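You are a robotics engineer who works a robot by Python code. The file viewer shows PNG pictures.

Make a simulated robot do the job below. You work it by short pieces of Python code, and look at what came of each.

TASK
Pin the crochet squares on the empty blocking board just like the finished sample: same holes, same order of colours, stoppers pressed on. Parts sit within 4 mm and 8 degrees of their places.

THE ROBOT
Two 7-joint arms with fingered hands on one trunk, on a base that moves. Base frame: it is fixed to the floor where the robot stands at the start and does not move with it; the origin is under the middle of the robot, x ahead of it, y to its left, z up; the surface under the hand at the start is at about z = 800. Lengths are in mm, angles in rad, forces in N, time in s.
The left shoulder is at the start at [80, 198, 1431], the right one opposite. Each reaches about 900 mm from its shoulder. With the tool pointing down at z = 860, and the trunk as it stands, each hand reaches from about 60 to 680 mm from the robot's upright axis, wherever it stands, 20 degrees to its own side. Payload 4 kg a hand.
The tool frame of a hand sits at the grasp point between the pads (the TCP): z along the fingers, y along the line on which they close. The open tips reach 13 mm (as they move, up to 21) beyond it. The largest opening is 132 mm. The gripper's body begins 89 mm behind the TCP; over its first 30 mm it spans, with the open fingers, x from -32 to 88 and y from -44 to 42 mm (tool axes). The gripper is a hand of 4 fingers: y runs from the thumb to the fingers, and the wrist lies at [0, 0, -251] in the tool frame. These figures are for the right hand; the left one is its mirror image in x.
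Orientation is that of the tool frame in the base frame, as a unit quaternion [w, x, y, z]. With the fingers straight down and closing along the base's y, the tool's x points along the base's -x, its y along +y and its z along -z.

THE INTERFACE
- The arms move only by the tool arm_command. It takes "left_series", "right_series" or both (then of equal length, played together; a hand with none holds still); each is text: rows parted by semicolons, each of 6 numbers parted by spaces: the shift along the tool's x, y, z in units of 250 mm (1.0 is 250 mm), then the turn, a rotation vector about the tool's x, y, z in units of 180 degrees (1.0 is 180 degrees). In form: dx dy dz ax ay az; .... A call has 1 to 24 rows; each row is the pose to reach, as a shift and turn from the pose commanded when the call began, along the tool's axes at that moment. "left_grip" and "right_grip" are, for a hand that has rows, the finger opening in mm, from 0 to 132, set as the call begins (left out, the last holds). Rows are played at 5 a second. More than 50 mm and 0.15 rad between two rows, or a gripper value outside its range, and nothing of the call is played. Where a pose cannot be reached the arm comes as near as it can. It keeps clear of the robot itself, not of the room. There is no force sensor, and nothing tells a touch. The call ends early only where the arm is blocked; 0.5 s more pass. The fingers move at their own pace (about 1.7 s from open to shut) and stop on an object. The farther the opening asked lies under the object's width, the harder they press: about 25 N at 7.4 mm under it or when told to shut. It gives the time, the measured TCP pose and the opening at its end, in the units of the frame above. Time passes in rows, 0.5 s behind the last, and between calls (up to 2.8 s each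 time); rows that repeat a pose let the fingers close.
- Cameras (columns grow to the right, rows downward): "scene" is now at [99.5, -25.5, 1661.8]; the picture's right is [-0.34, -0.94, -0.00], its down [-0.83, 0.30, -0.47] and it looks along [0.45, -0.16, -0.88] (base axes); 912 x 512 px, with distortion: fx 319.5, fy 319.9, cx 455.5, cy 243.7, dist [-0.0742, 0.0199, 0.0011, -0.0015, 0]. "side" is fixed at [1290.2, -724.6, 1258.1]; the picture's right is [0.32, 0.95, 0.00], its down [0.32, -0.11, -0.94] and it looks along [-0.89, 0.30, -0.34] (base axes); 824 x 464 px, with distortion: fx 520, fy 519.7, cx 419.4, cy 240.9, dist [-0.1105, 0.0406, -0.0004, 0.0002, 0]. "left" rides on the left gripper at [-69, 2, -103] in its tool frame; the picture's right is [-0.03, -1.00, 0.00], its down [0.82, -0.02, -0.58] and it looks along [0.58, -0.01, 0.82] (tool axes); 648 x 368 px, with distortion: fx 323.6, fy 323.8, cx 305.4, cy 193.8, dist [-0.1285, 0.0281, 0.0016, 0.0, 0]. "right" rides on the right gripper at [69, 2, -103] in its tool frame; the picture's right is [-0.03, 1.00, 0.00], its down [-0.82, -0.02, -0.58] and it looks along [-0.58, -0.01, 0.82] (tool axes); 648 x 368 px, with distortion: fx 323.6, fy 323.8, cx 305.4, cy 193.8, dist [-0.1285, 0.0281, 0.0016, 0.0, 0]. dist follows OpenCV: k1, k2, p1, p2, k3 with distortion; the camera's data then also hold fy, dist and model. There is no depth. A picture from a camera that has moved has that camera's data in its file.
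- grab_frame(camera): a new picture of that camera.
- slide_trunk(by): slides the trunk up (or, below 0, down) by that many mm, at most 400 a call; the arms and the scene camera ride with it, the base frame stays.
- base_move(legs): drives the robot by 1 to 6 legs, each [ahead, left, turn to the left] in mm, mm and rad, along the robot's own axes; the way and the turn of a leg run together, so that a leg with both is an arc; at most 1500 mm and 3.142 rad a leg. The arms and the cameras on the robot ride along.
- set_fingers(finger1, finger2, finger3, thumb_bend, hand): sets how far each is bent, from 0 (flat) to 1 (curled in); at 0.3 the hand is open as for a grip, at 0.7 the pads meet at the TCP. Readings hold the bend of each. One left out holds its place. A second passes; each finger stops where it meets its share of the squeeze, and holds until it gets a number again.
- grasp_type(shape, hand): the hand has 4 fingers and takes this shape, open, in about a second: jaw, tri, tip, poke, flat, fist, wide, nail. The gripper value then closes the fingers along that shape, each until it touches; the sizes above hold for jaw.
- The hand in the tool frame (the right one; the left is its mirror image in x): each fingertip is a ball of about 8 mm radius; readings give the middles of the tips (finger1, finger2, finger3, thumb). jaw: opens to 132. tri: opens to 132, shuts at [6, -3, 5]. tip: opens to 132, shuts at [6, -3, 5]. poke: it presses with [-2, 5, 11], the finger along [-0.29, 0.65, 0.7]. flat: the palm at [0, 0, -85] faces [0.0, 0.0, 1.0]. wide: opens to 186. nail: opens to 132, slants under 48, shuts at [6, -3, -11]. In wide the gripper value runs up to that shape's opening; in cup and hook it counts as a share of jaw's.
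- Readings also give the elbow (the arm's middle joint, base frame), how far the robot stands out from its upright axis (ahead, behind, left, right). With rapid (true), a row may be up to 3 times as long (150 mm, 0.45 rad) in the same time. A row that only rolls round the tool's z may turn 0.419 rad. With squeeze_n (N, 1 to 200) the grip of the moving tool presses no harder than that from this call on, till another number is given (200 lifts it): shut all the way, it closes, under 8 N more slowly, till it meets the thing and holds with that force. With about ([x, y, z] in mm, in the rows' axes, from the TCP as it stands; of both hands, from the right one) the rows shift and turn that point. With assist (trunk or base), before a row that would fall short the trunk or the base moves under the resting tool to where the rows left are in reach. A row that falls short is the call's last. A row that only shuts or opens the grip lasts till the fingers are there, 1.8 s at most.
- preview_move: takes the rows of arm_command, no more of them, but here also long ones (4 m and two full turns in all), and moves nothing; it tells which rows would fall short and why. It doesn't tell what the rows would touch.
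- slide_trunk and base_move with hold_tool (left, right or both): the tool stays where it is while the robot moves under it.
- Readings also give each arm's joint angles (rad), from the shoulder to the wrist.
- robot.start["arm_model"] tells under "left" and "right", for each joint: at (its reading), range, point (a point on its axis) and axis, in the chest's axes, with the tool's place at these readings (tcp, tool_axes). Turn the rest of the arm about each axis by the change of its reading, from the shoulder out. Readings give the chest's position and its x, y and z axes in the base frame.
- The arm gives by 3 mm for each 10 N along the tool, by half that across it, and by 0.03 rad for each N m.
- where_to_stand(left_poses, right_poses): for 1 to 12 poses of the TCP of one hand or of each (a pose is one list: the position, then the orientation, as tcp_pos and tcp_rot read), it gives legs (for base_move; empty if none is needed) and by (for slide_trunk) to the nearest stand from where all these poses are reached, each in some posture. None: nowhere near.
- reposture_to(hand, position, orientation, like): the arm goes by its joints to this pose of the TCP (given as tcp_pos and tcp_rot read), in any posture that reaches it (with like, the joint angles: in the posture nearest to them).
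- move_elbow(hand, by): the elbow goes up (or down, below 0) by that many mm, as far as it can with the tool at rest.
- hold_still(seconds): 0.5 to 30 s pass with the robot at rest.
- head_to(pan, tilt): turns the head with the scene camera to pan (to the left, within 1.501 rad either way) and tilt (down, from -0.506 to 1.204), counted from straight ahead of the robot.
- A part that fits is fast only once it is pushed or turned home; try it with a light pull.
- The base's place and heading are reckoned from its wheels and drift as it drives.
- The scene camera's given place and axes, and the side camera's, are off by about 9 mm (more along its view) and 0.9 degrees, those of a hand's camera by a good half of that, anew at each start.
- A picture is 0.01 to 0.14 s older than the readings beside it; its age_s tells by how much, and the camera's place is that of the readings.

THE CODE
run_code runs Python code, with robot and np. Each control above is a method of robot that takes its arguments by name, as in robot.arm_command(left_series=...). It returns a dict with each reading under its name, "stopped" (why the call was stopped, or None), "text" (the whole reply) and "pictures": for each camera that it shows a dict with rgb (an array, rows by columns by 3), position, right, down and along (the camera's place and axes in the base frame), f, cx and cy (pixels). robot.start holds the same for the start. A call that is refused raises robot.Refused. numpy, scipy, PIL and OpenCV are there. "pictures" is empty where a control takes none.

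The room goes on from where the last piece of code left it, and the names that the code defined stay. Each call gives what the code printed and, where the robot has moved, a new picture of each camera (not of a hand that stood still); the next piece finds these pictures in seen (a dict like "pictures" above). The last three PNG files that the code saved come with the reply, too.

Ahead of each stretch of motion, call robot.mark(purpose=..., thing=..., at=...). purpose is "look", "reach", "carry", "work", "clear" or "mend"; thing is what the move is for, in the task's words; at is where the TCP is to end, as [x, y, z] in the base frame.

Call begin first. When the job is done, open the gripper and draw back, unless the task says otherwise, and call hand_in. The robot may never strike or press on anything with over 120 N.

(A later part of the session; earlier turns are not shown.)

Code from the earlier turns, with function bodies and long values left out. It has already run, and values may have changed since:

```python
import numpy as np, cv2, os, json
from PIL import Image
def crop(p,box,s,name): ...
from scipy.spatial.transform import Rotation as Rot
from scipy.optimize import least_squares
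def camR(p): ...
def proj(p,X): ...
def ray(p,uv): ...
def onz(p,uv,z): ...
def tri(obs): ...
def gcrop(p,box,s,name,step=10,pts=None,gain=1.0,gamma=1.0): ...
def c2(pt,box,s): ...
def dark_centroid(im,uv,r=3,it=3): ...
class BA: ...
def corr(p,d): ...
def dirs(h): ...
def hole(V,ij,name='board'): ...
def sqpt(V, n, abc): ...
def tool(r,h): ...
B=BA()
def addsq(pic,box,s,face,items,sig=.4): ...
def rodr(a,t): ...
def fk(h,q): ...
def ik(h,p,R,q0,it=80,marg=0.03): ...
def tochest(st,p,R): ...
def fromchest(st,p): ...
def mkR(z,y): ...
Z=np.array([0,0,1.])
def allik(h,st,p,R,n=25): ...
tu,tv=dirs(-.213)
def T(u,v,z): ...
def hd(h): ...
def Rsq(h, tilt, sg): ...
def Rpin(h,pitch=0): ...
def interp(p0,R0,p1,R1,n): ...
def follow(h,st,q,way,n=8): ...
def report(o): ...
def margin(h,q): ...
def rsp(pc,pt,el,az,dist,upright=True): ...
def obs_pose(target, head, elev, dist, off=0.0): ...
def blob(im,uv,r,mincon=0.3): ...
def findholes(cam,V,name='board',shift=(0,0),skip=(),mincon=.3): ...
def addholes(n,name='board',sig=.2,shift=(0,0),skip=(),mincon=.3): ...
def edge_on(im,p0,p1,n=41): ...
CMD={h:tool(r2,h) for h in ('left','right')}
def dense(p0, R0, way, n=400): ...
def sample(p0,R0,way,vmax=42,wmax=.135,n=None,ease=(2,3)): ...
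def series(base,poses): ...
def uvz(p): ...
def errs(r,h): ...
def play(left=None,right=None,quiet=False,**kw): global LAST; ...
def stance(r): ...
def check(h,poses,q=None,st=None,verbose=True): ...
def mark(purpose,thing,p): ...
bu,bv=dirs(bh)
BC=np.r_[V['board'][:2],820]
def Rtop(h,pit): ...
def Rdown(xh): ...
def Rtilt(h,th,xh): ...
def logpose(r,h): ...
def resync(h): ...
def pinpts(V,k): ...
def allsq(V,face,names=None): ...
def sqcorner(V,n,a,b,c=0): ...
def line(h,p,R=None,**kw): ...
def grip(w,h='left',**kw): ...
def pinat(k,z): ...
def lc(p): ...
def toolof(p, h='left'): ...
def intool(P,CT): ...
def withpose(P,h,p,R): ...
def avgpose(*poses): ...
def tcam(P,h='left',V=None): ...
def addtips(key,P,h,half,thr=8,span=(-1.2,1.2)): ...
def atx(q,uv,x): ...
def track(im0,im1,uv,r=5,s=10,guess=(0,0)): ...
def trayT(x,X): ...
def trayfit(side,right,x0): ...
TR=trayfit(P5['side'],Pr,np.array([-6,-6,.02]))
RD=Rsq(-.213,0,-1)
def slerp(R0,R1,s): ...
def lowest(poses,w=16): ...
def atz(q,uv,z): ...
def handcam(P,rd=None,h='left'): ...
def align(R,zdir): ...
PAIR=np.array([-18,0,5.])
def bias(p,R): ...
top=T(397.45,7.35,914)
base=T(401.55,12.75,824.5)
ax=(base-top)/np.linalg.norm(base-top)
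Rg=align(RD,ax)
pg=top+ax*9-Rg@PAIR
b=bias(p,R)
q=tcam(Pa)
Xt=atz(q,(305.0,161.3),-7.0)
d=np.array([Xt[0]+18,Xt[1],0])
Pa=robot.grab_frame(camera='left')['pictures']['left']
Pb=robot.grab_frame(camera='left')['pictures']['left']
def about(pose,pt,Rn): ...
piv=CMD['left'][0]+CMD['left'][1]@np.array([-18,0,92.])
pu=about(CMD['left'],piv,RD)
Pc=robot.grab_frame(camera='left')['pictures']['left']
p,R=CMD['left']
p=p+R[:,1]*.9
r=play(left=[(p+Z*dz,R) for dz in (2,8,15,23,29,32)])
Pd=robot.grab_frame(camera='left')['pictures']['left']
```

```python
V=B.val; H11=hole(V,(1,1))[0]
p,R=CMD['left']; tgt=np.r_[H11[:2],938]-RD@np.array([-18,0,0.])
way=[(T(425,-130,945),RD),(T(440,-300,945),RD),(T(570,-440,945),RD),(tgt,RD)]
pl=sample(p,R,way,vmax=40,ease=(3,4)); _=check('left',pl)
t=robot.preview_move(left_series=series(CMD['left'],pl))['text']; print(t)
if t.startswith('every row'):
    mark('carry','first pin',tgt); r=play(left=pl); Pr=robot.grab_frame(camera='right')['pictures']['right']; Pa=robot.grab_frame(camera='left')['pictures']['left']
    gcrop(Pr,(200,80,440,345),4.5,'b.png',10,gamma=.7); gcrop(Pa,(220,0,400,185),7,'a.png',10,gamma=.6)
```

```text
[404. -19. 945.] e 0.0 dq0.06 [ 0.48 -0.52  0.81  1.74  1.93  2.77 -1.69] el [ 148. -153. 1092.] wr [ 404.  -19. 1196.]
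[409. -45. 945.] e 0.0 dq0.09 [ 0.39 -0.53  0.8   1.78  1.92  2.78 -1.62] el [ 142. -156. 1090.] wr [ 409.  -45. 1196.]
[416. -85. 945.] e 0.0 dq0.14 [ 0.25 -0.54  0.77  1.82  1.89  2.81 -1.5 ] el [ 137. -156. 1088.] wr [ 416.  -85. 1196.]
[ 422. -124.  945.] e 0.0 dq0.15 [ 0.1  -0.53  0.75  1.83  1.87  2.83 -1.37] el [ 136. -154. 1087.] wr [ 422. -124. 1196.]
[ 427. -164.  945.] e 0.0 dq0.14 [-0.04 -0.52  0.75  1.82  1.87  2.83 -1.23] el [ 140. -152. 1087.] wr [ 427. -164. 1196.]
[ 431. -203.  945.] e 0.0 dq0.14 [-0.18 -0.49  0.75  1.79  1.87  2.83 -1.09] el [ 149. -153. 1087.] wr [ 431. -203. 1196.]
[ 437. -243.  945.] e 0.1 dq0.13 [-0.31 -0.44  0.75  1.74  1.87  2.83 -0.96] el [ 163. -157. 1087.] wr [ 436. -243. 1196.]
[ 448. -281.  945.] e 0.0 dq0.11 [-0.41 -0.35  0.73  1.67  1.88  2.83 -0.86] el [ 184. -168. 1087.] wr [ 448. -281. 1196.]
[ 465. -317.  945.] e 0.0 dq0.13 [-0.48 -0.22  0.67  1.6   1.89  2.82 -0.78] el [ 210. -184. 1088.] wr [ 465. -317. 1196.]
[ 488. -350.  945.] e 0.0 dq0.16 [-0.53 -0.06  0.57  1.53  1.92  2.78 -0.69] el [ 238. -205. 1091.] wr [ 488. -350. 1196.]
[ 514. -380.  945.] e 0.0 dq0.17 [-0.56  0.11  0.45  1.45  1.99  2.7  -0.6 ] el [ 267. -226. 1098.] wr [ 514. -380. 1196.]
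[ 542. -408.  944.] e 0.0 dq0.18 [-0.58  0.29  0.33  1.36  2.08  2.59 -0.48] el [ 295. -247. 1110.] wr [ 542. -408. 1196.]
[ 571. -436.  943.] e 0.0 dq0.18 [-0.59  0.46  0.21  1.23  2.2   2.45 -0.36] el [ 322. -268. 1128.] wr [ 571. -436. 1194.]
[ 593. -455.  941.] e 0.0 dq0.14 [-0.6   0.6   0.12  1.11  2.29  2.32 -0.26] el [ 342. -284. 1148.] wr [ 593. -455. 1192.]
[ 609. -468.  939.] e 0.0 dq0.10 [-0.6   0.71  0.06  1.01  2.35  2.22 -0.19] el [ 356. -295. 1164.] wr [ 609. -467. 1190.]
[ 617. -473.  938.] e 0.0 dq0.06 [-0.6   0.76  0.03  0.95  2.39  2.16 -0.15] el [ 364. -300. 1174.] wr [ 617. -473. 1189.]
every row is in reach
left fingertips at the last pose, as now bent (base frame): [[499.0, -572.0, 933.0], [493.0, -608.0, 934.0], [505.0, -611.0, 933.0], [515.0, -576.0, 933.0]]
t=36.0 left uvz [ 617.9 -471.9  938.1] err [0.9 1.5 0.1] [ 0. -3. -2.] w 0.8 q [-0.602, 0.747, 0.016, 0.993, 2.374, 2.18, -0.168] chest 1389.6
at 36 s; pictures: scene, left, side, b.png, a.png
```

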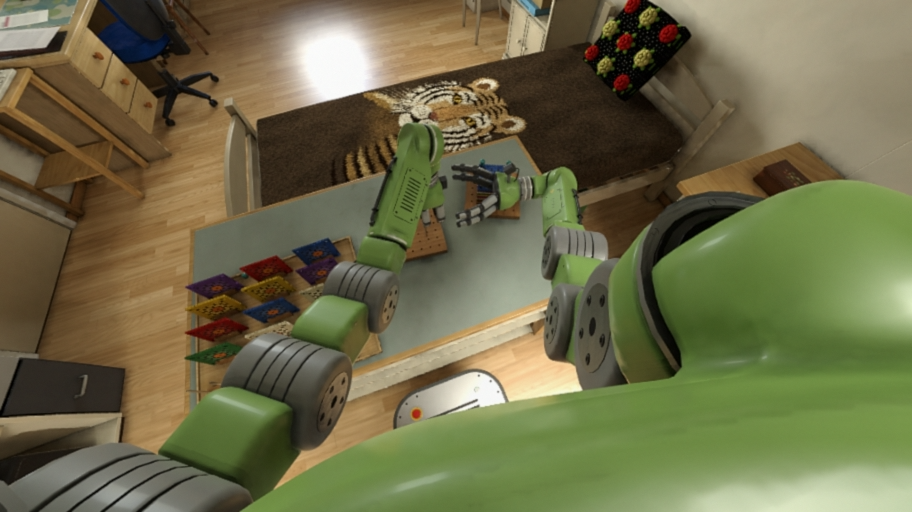

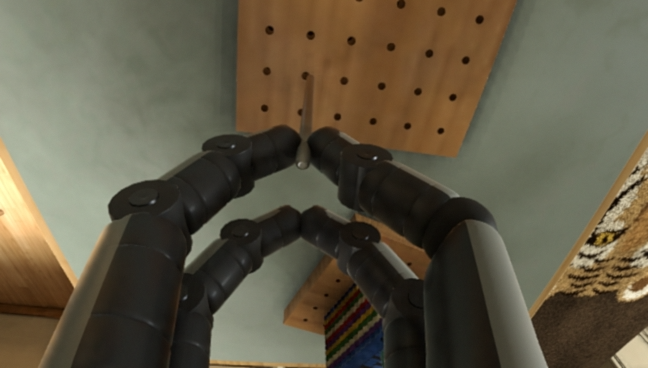

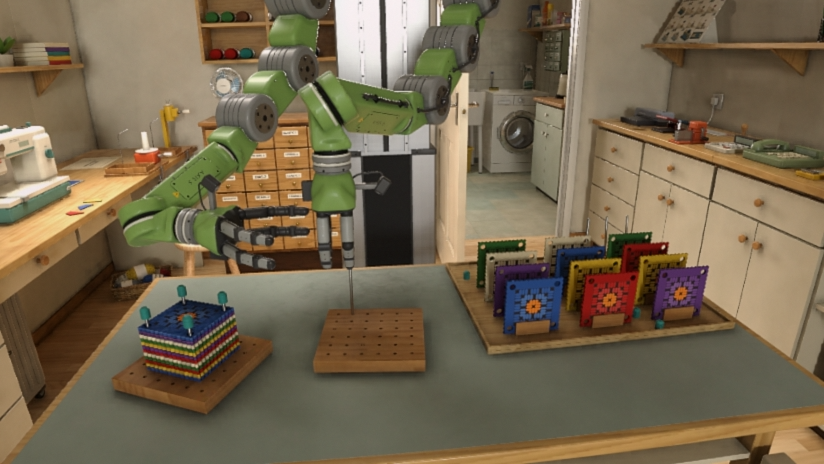

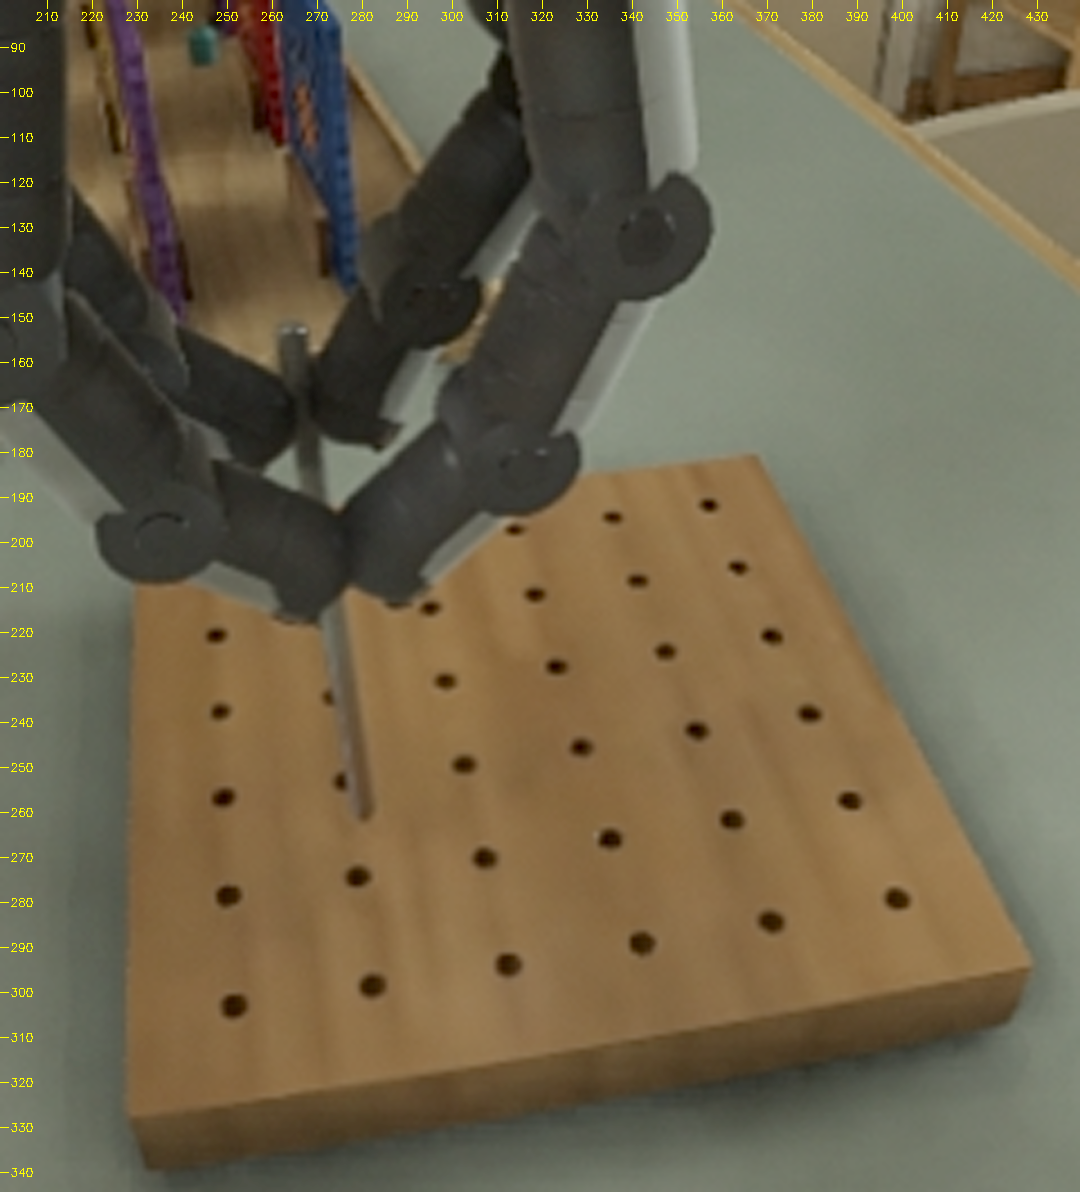

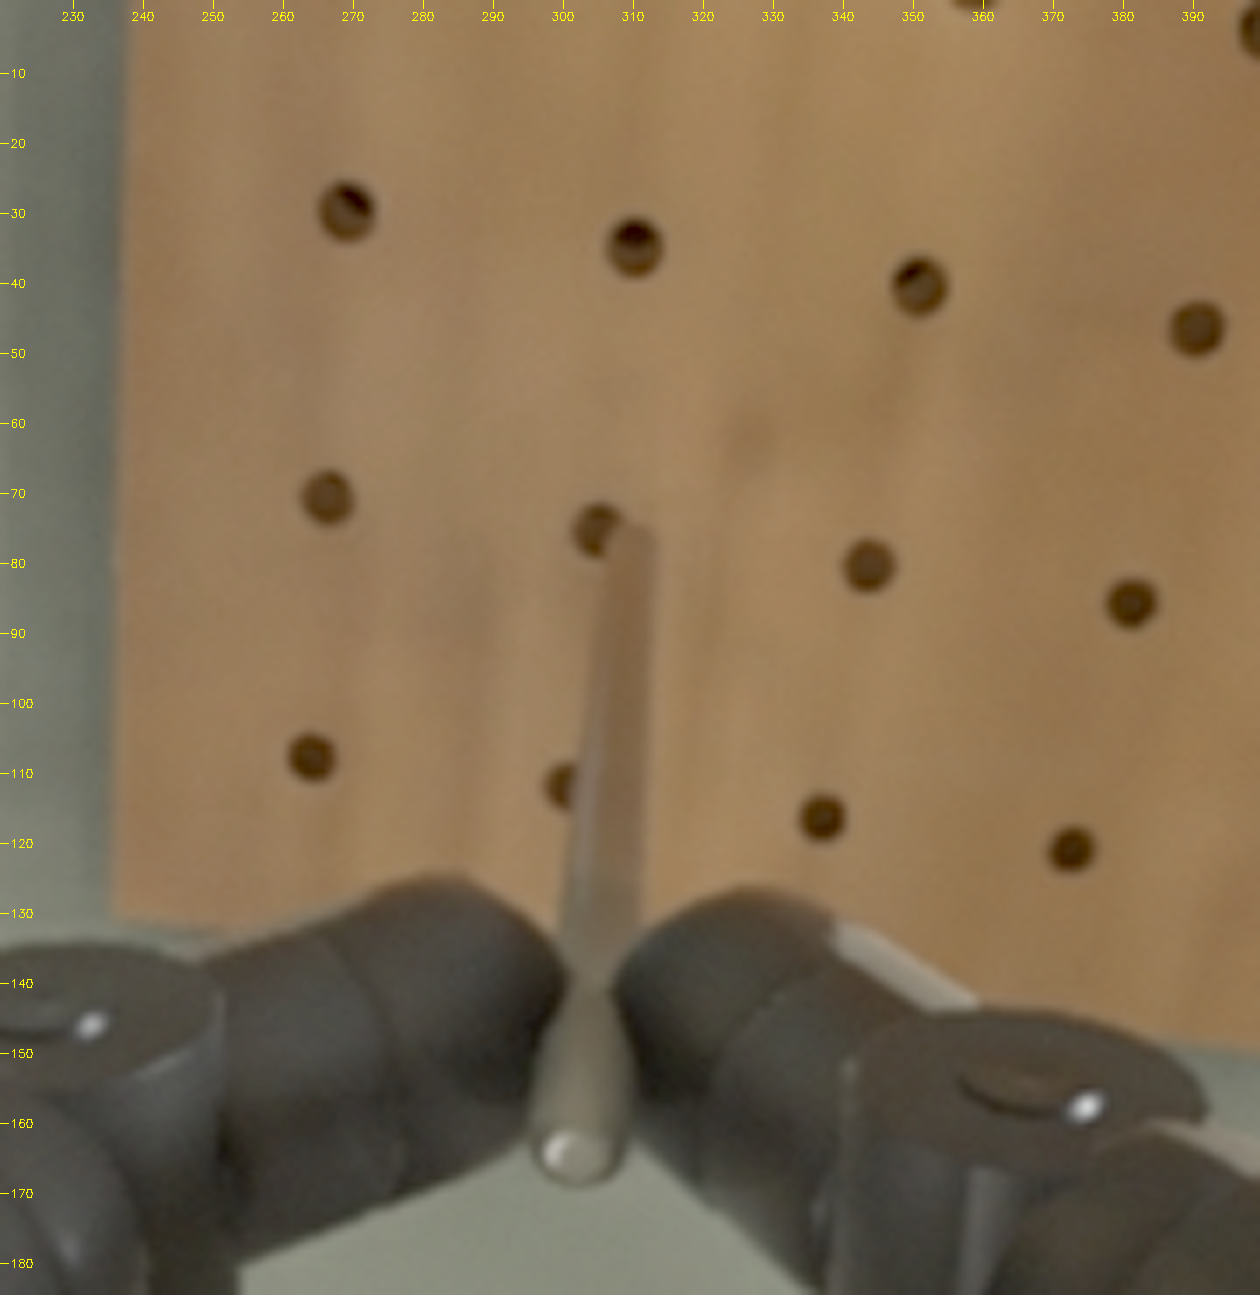

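```python
def reg(cam,skip=(),sp=1.2,sr=.004,mincon=.3,verbose=True,extra=None):
    V=B.val; base=cam
    for it in range(2):
        oi,uv=findholes(cam,V,skip=skip,mincon=mincon)
        if len(oi)<3 and extra is None: print('few holes',len(oi)); return cam
        X=hole(V,oi) if len(oi) else np.zeros((0,3)); uv=uv.reshape(-1,2)
        if extra is not None: X=np.vstack([X,extra[0]]); uv=np.vstack([uv,extra[1]])
        f=lambda d:np.r_[((proj(corr(base,d),X)-uv)/.25).ravel(),d[:3]/sp,d[3:]/sr]
        s=least_squares(f,np.zeros(6),loss='soft_l1',f_scale=1.5,x_scale=[1,1,1,.003,.003,.003]); cam=corr(base,s.x)
    if verbose: print('reg n',len(X),'rms',np.sqrt((s.fun[:-6]**2).mean()).round(2)*.25,'d',s.x[:3].round(1),(s.x[3:]*1000).round(1))
    return cam
def rc(P): return corr(P,B.val['m_right'])
def sidecam(P):
    q=B.cam('side'); q['rgb']=P['rgb']; return q
def toolfromcam(c,h='left'):
    q=tcam(c,h); Rc=camR(q).T; R=camR(c).T@Rc.T; return c['position']-R@q['position'],R
def buv(X): return np.array([(X-BC)@bu,(X-BC)@bv,X[2]])
bh=V['board'][2]; bu,bv=dirs(bh); BC=np.r_[V['board'][:2],V['bz']]
Ps=robot.grab_frame(camera='side')['pictures']['side']
cR=reg(rc(Pr)); cL=reg(lc(Pa)); cS=sidecam(Ps)
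pL,RLh=toolfromcam(cL); print('tool',uvz(pL),uvz(pL-CMD['left'][0]),Rot.from_matrix(RLh@CMD['left'][1].T).as_rotvec()*1000)
gcrop(Ps,(335,250,370,330),14,'c.png',5); gcrop(Pr,(250,140,300,285),9,'b.png',5,gamma=.7)
tip,e=tri([(cR,c2((362,814),(200,80),4.5)),(cL,(309.6,77.2))]); print('tip',buv(tip)-buv(H11),e,RLh.T@(tip-pL))
top,e=tri([(cR,c2((293,327),(200,80),4.5)),(cL,(302.0,164.5))]); print('top',buv(top)-buv(H11),e,RLh.T@(top-pL),np.linalg.norm(top-tip))
print(proj(cS,[tip,top]))
```

```text
reg n 28 rms 0.075 d [0.  1.5 0.4] [ 2.7 -1.6  0.4]
reg n 19 rms 0.08 d [-0.2 -1.1 -0.3] [ 1.  -1.3  0.3]
tool [ 617.36 -470.17  938.45] [0.33 3.22 0.45] [ 1.04 -2.46 -0.  ]
tip [ 2.46  3.11 15.27] [array([ 0., -0.]), array([-0.1, -0. ])] [-17.47  -2.22 103.03]
top [  0.05   3.03 125.18] [array([-0.3,  0. ]), array([0.6, 0.1])] [-17.8   -0.05  -6.89] 109.94004223036144
[[352.25 313.75]
 [348.79 253.95]]
at 36 s; pictures: c.png, b.png
```

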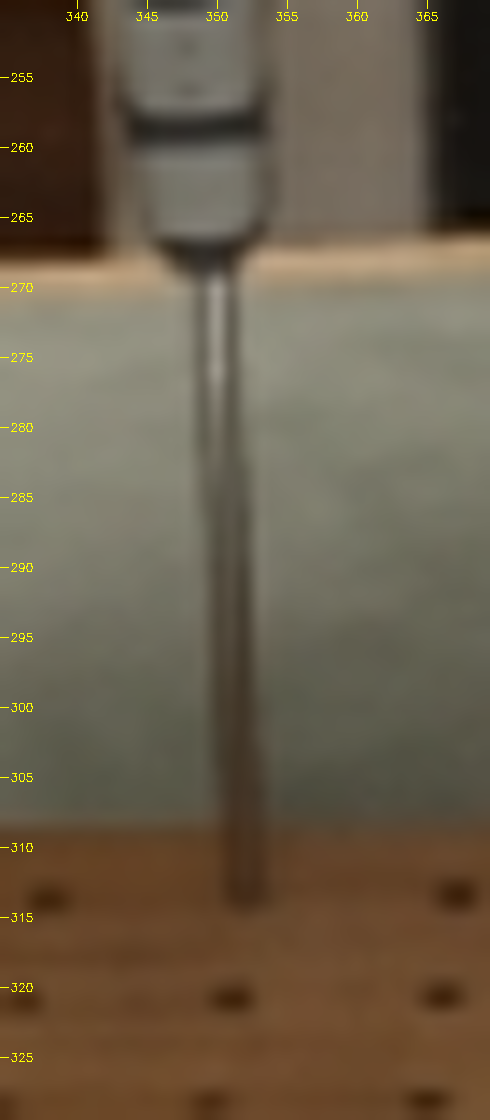

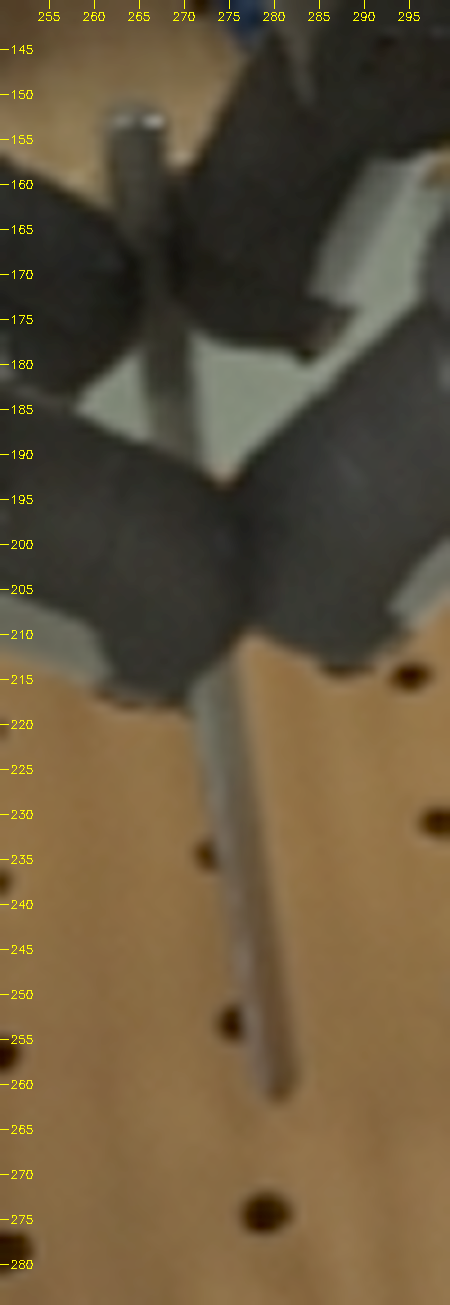

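```python
def movepart(pt_now,pt_goal,dir_now=None,dir_goal=None,ptrue=None):
    # new commanded pose that takes a held point (and axis) to its goal; ptrue: where the TCP really is
    p,R=CMD['left']; G=np.eye(3)
    if dir_now is not None:
        a=np.cross(dir_now/np.linalg.norm(dir_now),dir_goal); G=Rot.from_rotvec(a).as_matrix()
    ptrue=p if ptrue is None else ptrue
    return p+(G@(ptrue-pt_now)+pt_goal-ptrue),G@R
tp=movepart(tip,H11+Z*2.5,top-tip,Z,pL)
r=play(left=line('left',*tp,vmax=7))
def snap(*names):
    return [robot.grab_frame(camera=n)['pictures'][n] for n in names]
Pa,Pr,Ps=snap('left','right','side')
cR=reg(rc(Pr)); cL=reg(lc(Pa)); cS=sidecam(Ps); pL,RLh=toolfromcam(cL)
tipT=np.array([-17.47,-2.22,103.03]); ex=pL+RLh@tipT; print(buv(ex)-buv(H11))
def around(cam,X,hw,hh,s,pts=None,gamma=.65):
    u=proj(cam,X)[0].round().astype(int); Hh,Ww=cam['rgb'].shape[:2]
    x0=int(np.clip(u[0]-hw,0,Ww-2*hw)); y0=int(np.clip(u[1]-hh,0,Hh-2*hh))
    return gcrop(cam,(x0,y0,x0+2*hw,y0+2*hh),s,None,5,gamma=gamma,pts=None if pts is None else proj(cam,pts))
Image.fromarray(np.hstack([around(c,H11,16,20,14,[H11,ex]) for c in (cL,cR,cS)])).save('a.png')
```

```text
t=37.3 left uvz [ 616.9 -477.4  925.8] err [ 0.3 -1.   0.6] [ 1. -3.  0.] w 0.8 q [-0.606, 0.785, -0.021, 0.932, 2.424, 2.114, -0.122] chest 1389.6
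reg n 24 rms 0.225 d [-0.   1.4  0.5] [ 2.7 -1.5  0.7]
reg n 19 rms 0.1 d [-0.6 -0.8  0.5] [ 1.1 -0.2  0.5]
[-0.55 -1.    1.94]
at 37 s; pictures: scene, left, side, a.png
```

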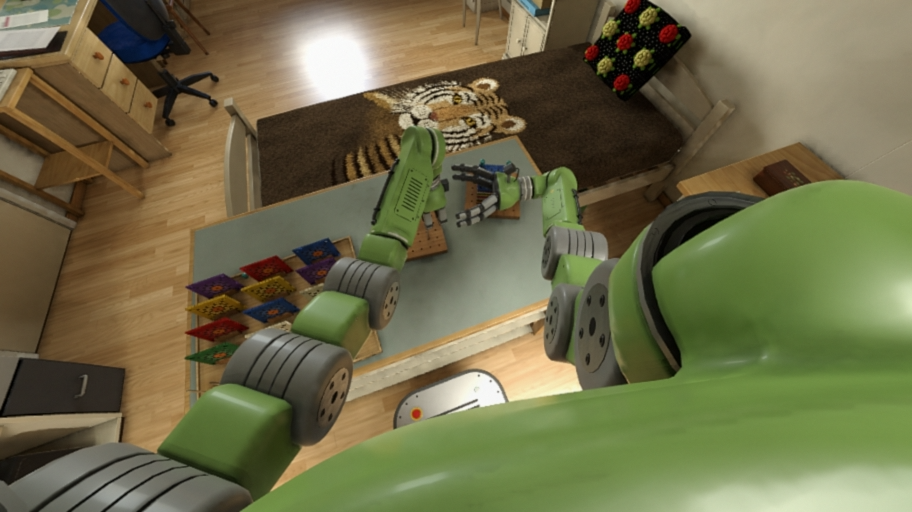

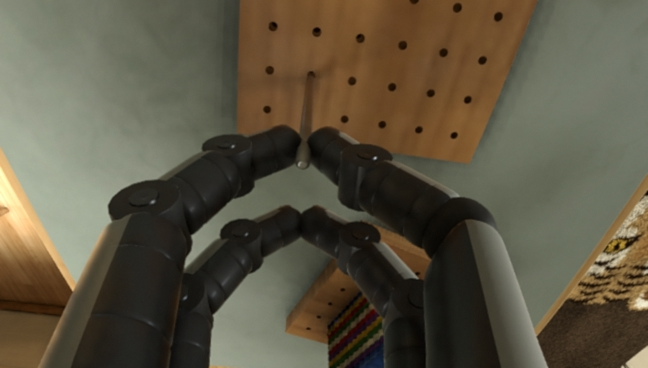

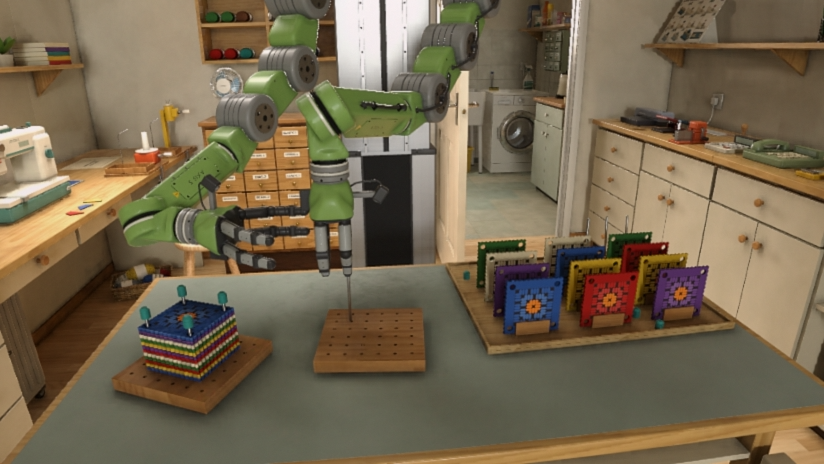

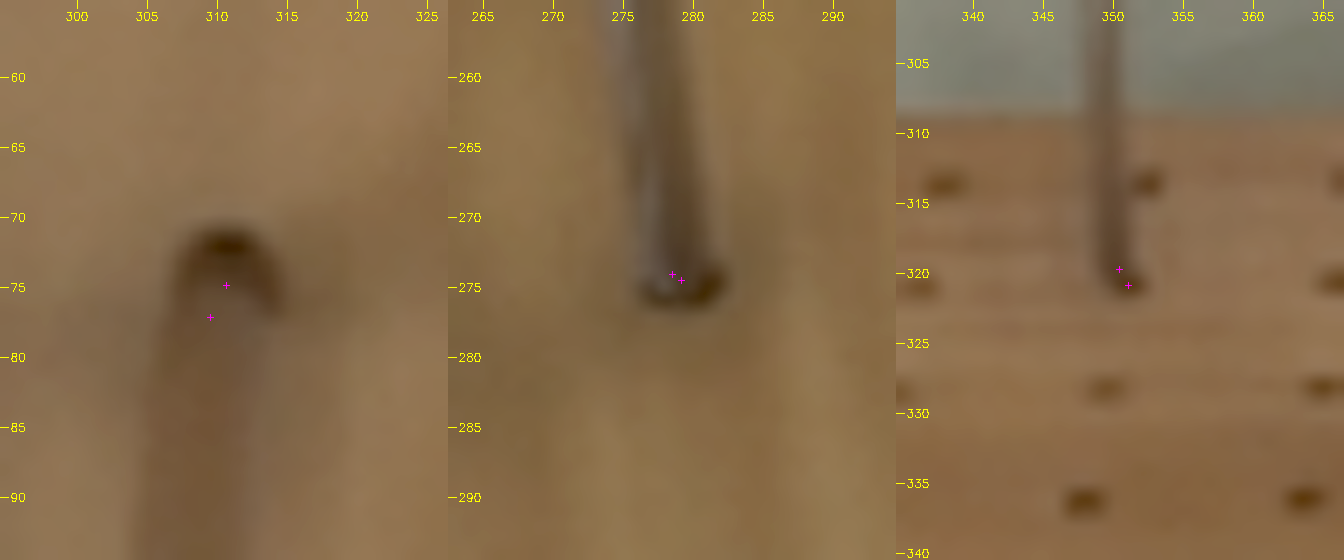

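```python
p,R=CMD['left']; p=p+bu*.5+bv*1.1
mark('work','first pin',p-Z*18)
r=play(left=[(p-Z*dz,R) for dz in (0,1,3,5,7)])
Pb,=snap('left'); u1,sc=track(Pa['rgb'],Pb['rgb'],(302,165),6,6); print(u1-(302,165),sc)
if np.abs(u1-(302,165)).max()<2:
    r=play(left=[(p-Z*dz,R) for dz in (10,13,15,17)])
Pc,Pr,Ps=snap('left','right','side'); print(track(Pa['rgb'],Pc['rgb'],(302,165),6,8))
cR=reg(rc(Pr),skip=[(1,1)]); cL=reg(lc(Pc),skip=[(1,1)]); pL,RLh=toolfromcam(cL); print(buv(pL+RLh@tipT)-buv(H11))
Image.fromarray(np.hstack([gcrop(P,(270,55,340,195),7,None,5,gamma=.6) for P in (Pa,Pb,Pc)])).save('a.png')
gcrop(Pr,(240,150,310,290),8,'b.png',5,gamma=.7,pts=proj(cR,[H11,H11+Z*95]))
```

```text
t=38.6 left uvz [ 617.9 -474.4  917.8] err [ 0.8  1.  -0.4] [ 1. -3.  0.] w 0.8 q [-0.602, 0.787, -0.03, 0.922, 2.44, 2.086, -0.112] chest 1389.6
[-0.07 -0.08] 0.99342525
t=40.3 left uvz [ 615.6 -474.5  908.3] err [-1.5  0.9  0.1] [ 1. -3. -2.] w 0.8 q [-0.602, 0.794, -0.047, 0.899, 2.468, 2.037, -0.084] chest 1389.6
(array([302.  , 164.86]), np.float32(0.98902845))
reg n 21 rms 0.1025 d [-0.1  1.2  0.5] [ 3.5 -1.8  0.4]
reg n 17 rms 0.11 d [ 0.  -1.4  0.5] [ 1.4 -2.5  0.6]
[ -0.58   0.91 -15.2 ]
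at 40 s; pictures: scene, left, side, a.png, b.png
```

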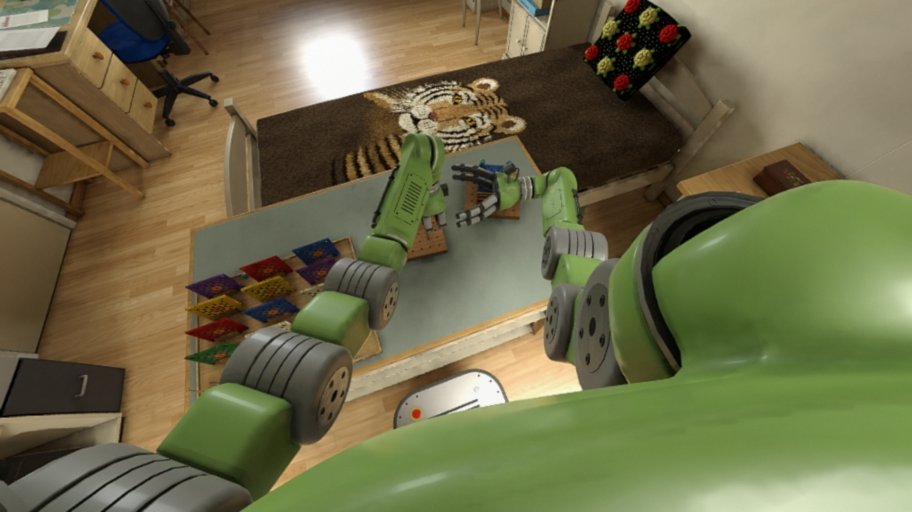

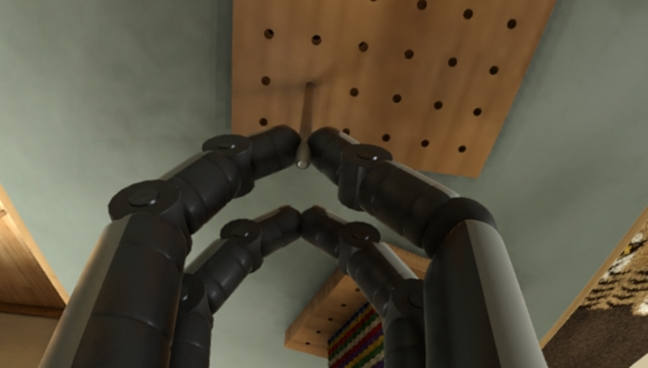

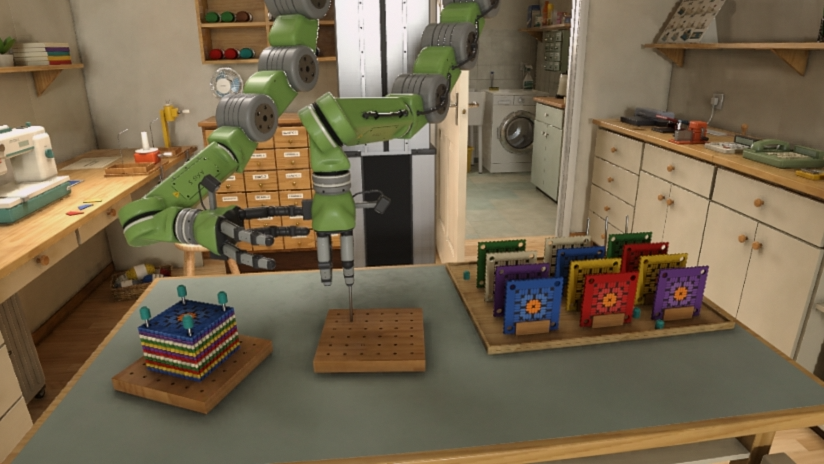

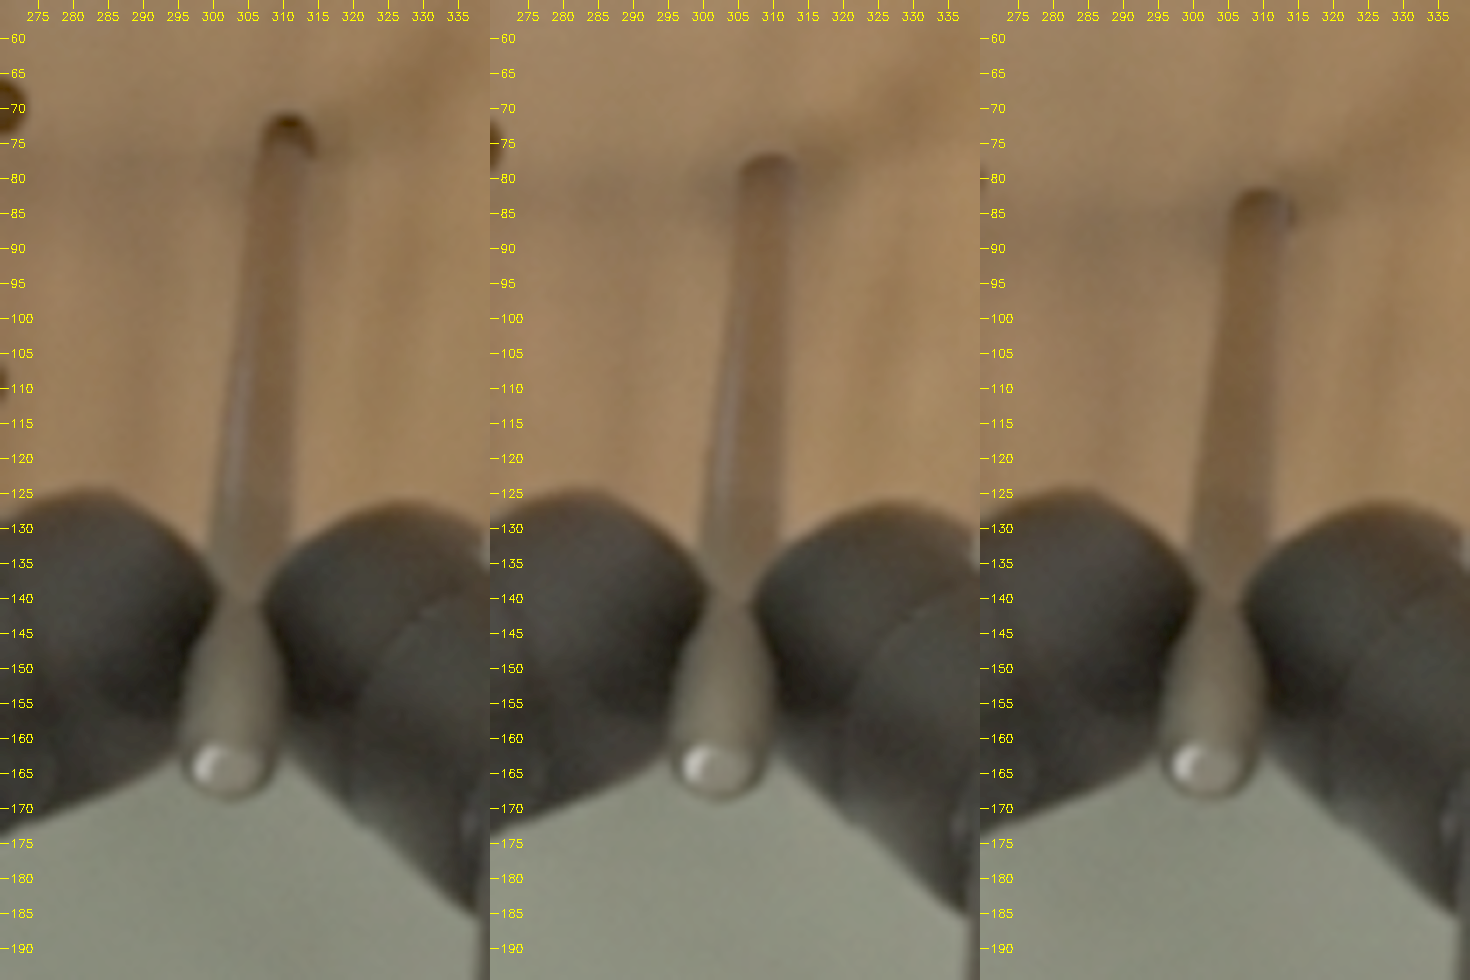

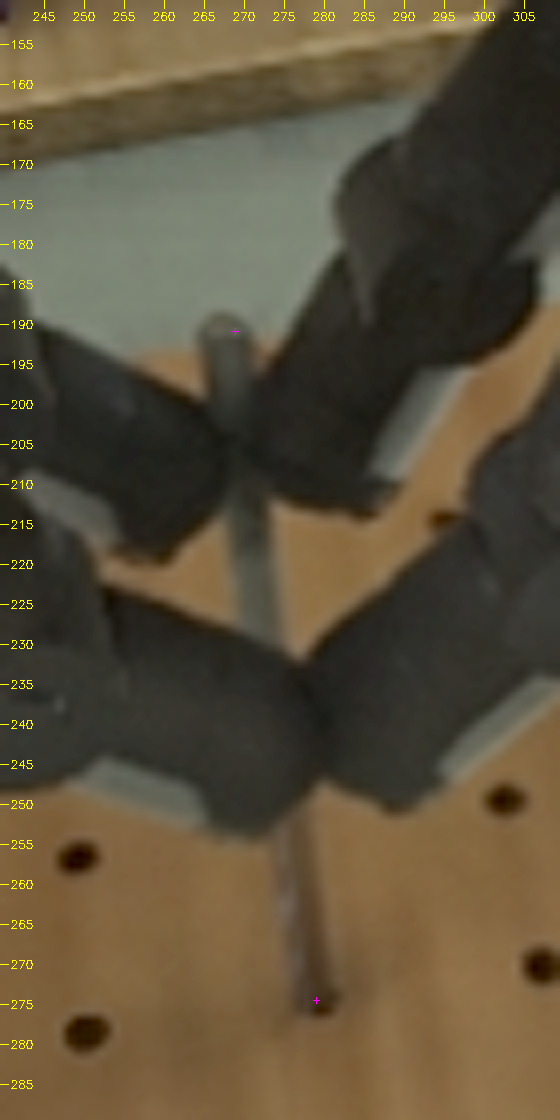

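```python
p,R=CMD['left']; p=p+bu*.7-bv*.7
r=play(left=[(p-Z*dz,R) for dz in (1.5,3,4,5)])
Pd,Pr=snap('left','right'); print(track(Pa['rgb'],Pd['rgb'],(302,165),6,10))
cR=reg(rc(Pr),skip=[(1,1)]); cL=reg(lc(Pd),skip=[(1,1)]); pL,RLh=toolfromcam(cL); print(buv(pL+RLh@tipT)-buv(H11))
Image.fromarray(np.hstack([gcrop(P,(270,55,340,195),7,None,5,gamma=.6) for P in (Pc,Pd)])).save('a.png')
gcrop(Pr,(240,170,310,290),9,'b.png',5,gamma=.7,pts=proj(cR,[H11,H11+Z*95,H11+Z*92]))
```

```text
t=41.5 left uvz [ 618.5 -475.3  906.4] err [0.7 0.8 3.2] [ 1. -9. -2.] w 0.9 q [-0.604, 0.812, -0.058, 0.876, 2.478, 2.011, -0.068] chest 1391.3
(array([302.97, 167.73]), np.float32(0.9796809))
reg n 17 rms 0.065 d [0.3 1.3 0.4] [ 2.6 -0.5 -0.3]
reg n 17 rms 0.0975 d [-1.1 -1.7 -0.1] [ 1.3 -0.8  1.4]
[  1.68  -0.28 -17.08]
at 42 s; pictures: scene, side, a.png, b.png
```

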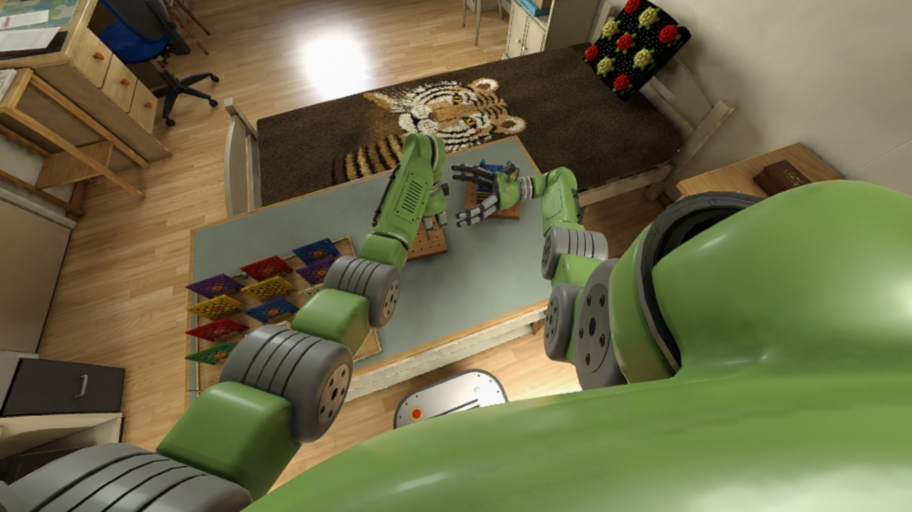

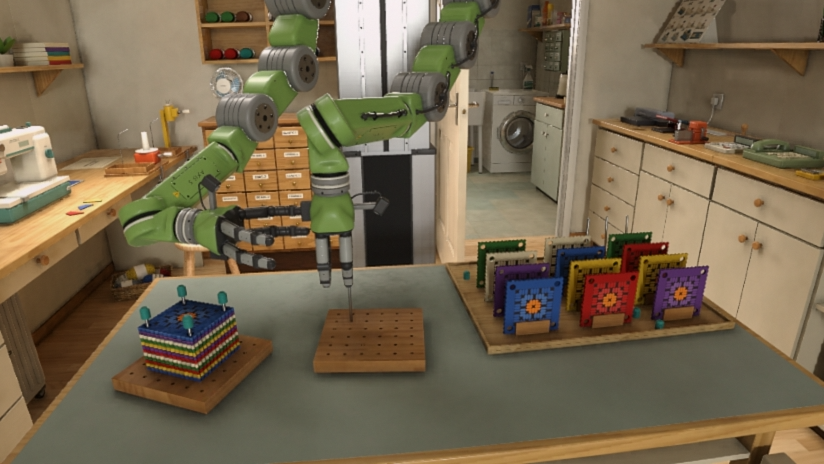

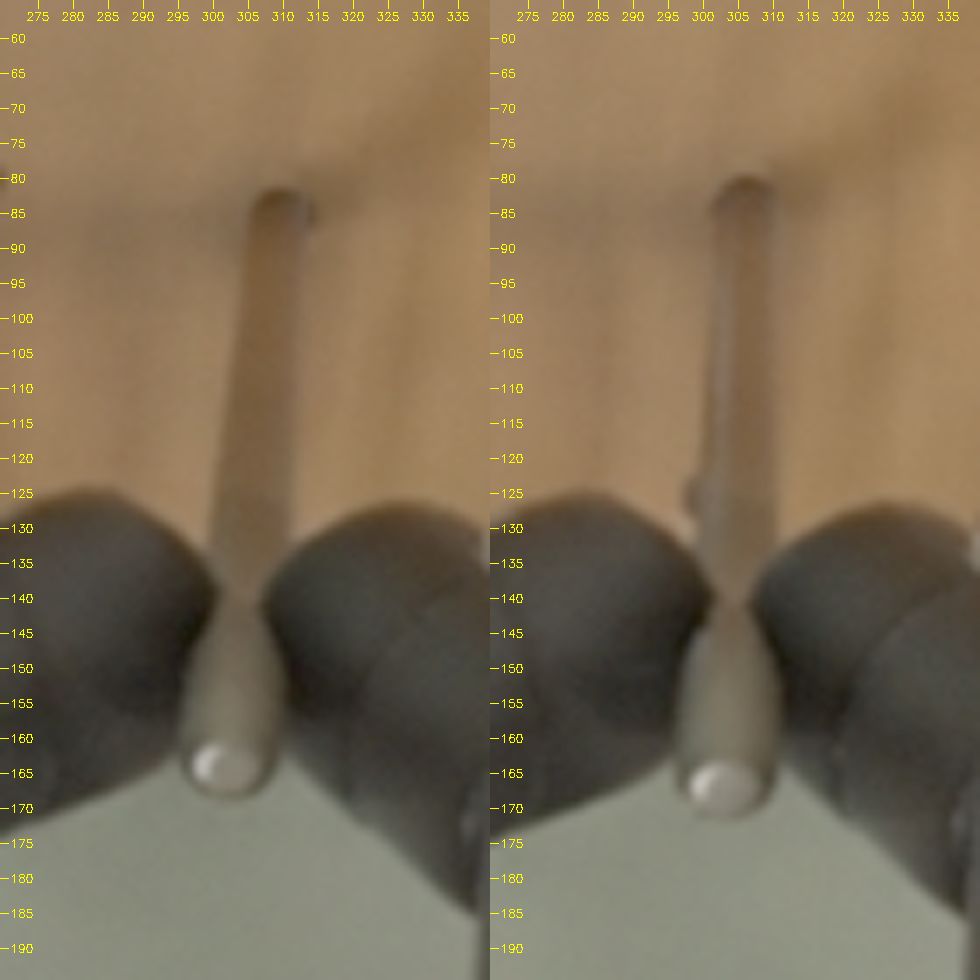

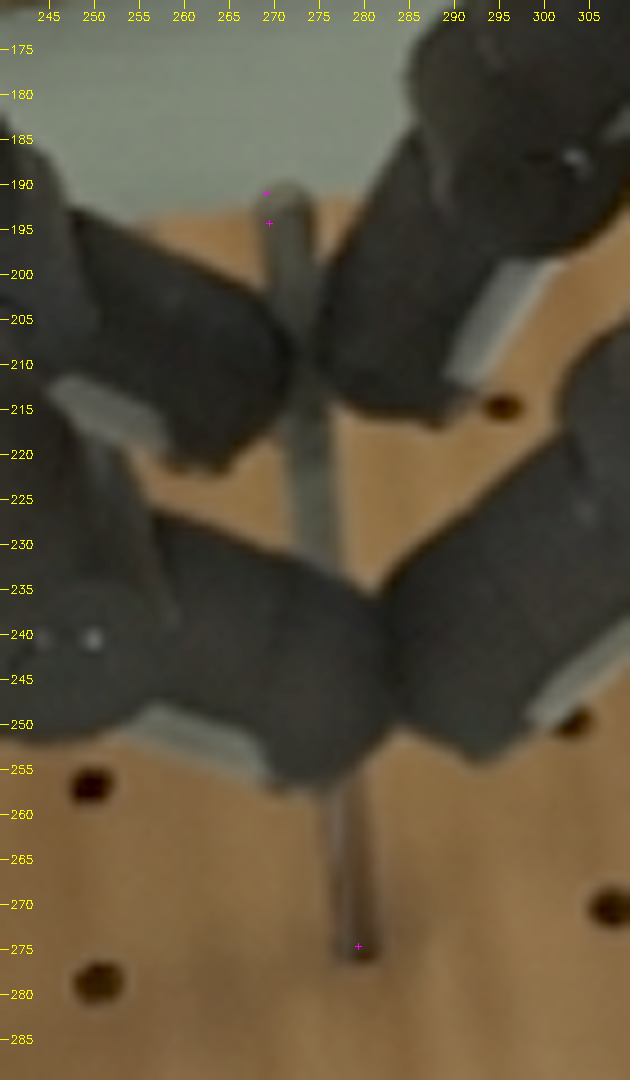

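```python
p,R=CMD['left']
mark('clear','first pin',p+Z*40)
r=play(left=[(p+Z*3,R)]*2)
Pa,=snap('left')
pb1=trayT(TR,pinpts(B.val,1)[0])[0]
hov=np.r_[pb1[:2],945]-RD@np.array([-18,0,0.])-tv*2
p=CMD['left'][0]
first=[(p,R),(p,R),(p+Z*6,R),(p+Z*20,R)]
way=[(p+Z*42,RD),(T(520,-330,950),RD),(T(430,-120,948),RD),(hov,RD)]
pl=first+sample(*first[-1],way,vmax=44,ease=(2,3)); print(len(pl))
t=robot.preview_move(left_series=series(CMD['left'],pl))['text']; print(t)
if t.startswith('every row'):
    mark('reach','second pin',hov)
    r=play(left=pl,left_grip=16); Pb,Pr,Ps=snap('left','right','side')
    cR=reg(rc(Pr),skip=[(1,1)]); cS=sidecam(Ps); cL,pL,RLh=handcam(Pb,r)
    Image.fromarray(np.hstack([around(c,H11+Z*50,16,55,8,[H11,H11+Z*94]) for c in (cR,cS)])).save('b.png')
    gcrop(Pb,(260,40,360,180),8,'a.png',5,gamma=.6,pts=proj(cL,[pb1,pb1+Z*91]))
```

```text
t=42.1 left uvz [ 616.3 -475.3  907.4] err [-1.5  0.9  1.2] [ 4. -3.  0.] w 1.3 q [-0.604, 0.805, -0.052, 0.885, 2.473, 2.023, -0.075] chest 1391.2
19
every row is in reach
left fingertips at the last pose, as now bent (base frame): [[397.0, -21.0, 940.0], [391.0, -56.0, 941.0], [403.0, -59.0, 940.0], [412.0, -24.0, 940.0]]
t=47.8 left uvz [401.8  44.3 944. ] err [ 1.1  0.1 -1. ] [ 3.  0. -2.] w 16.4 q [0.667, -0.475, 0.899, 1.573, 2.039, 2.648, -1.775] chest 1390.8
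reg n 31 rms 0.095 d [-0.1  0.3  0.8] [ 3.1 -2.8 -1.3]
at 48 s; pictures: scene, left, side, b.png, a.png
```

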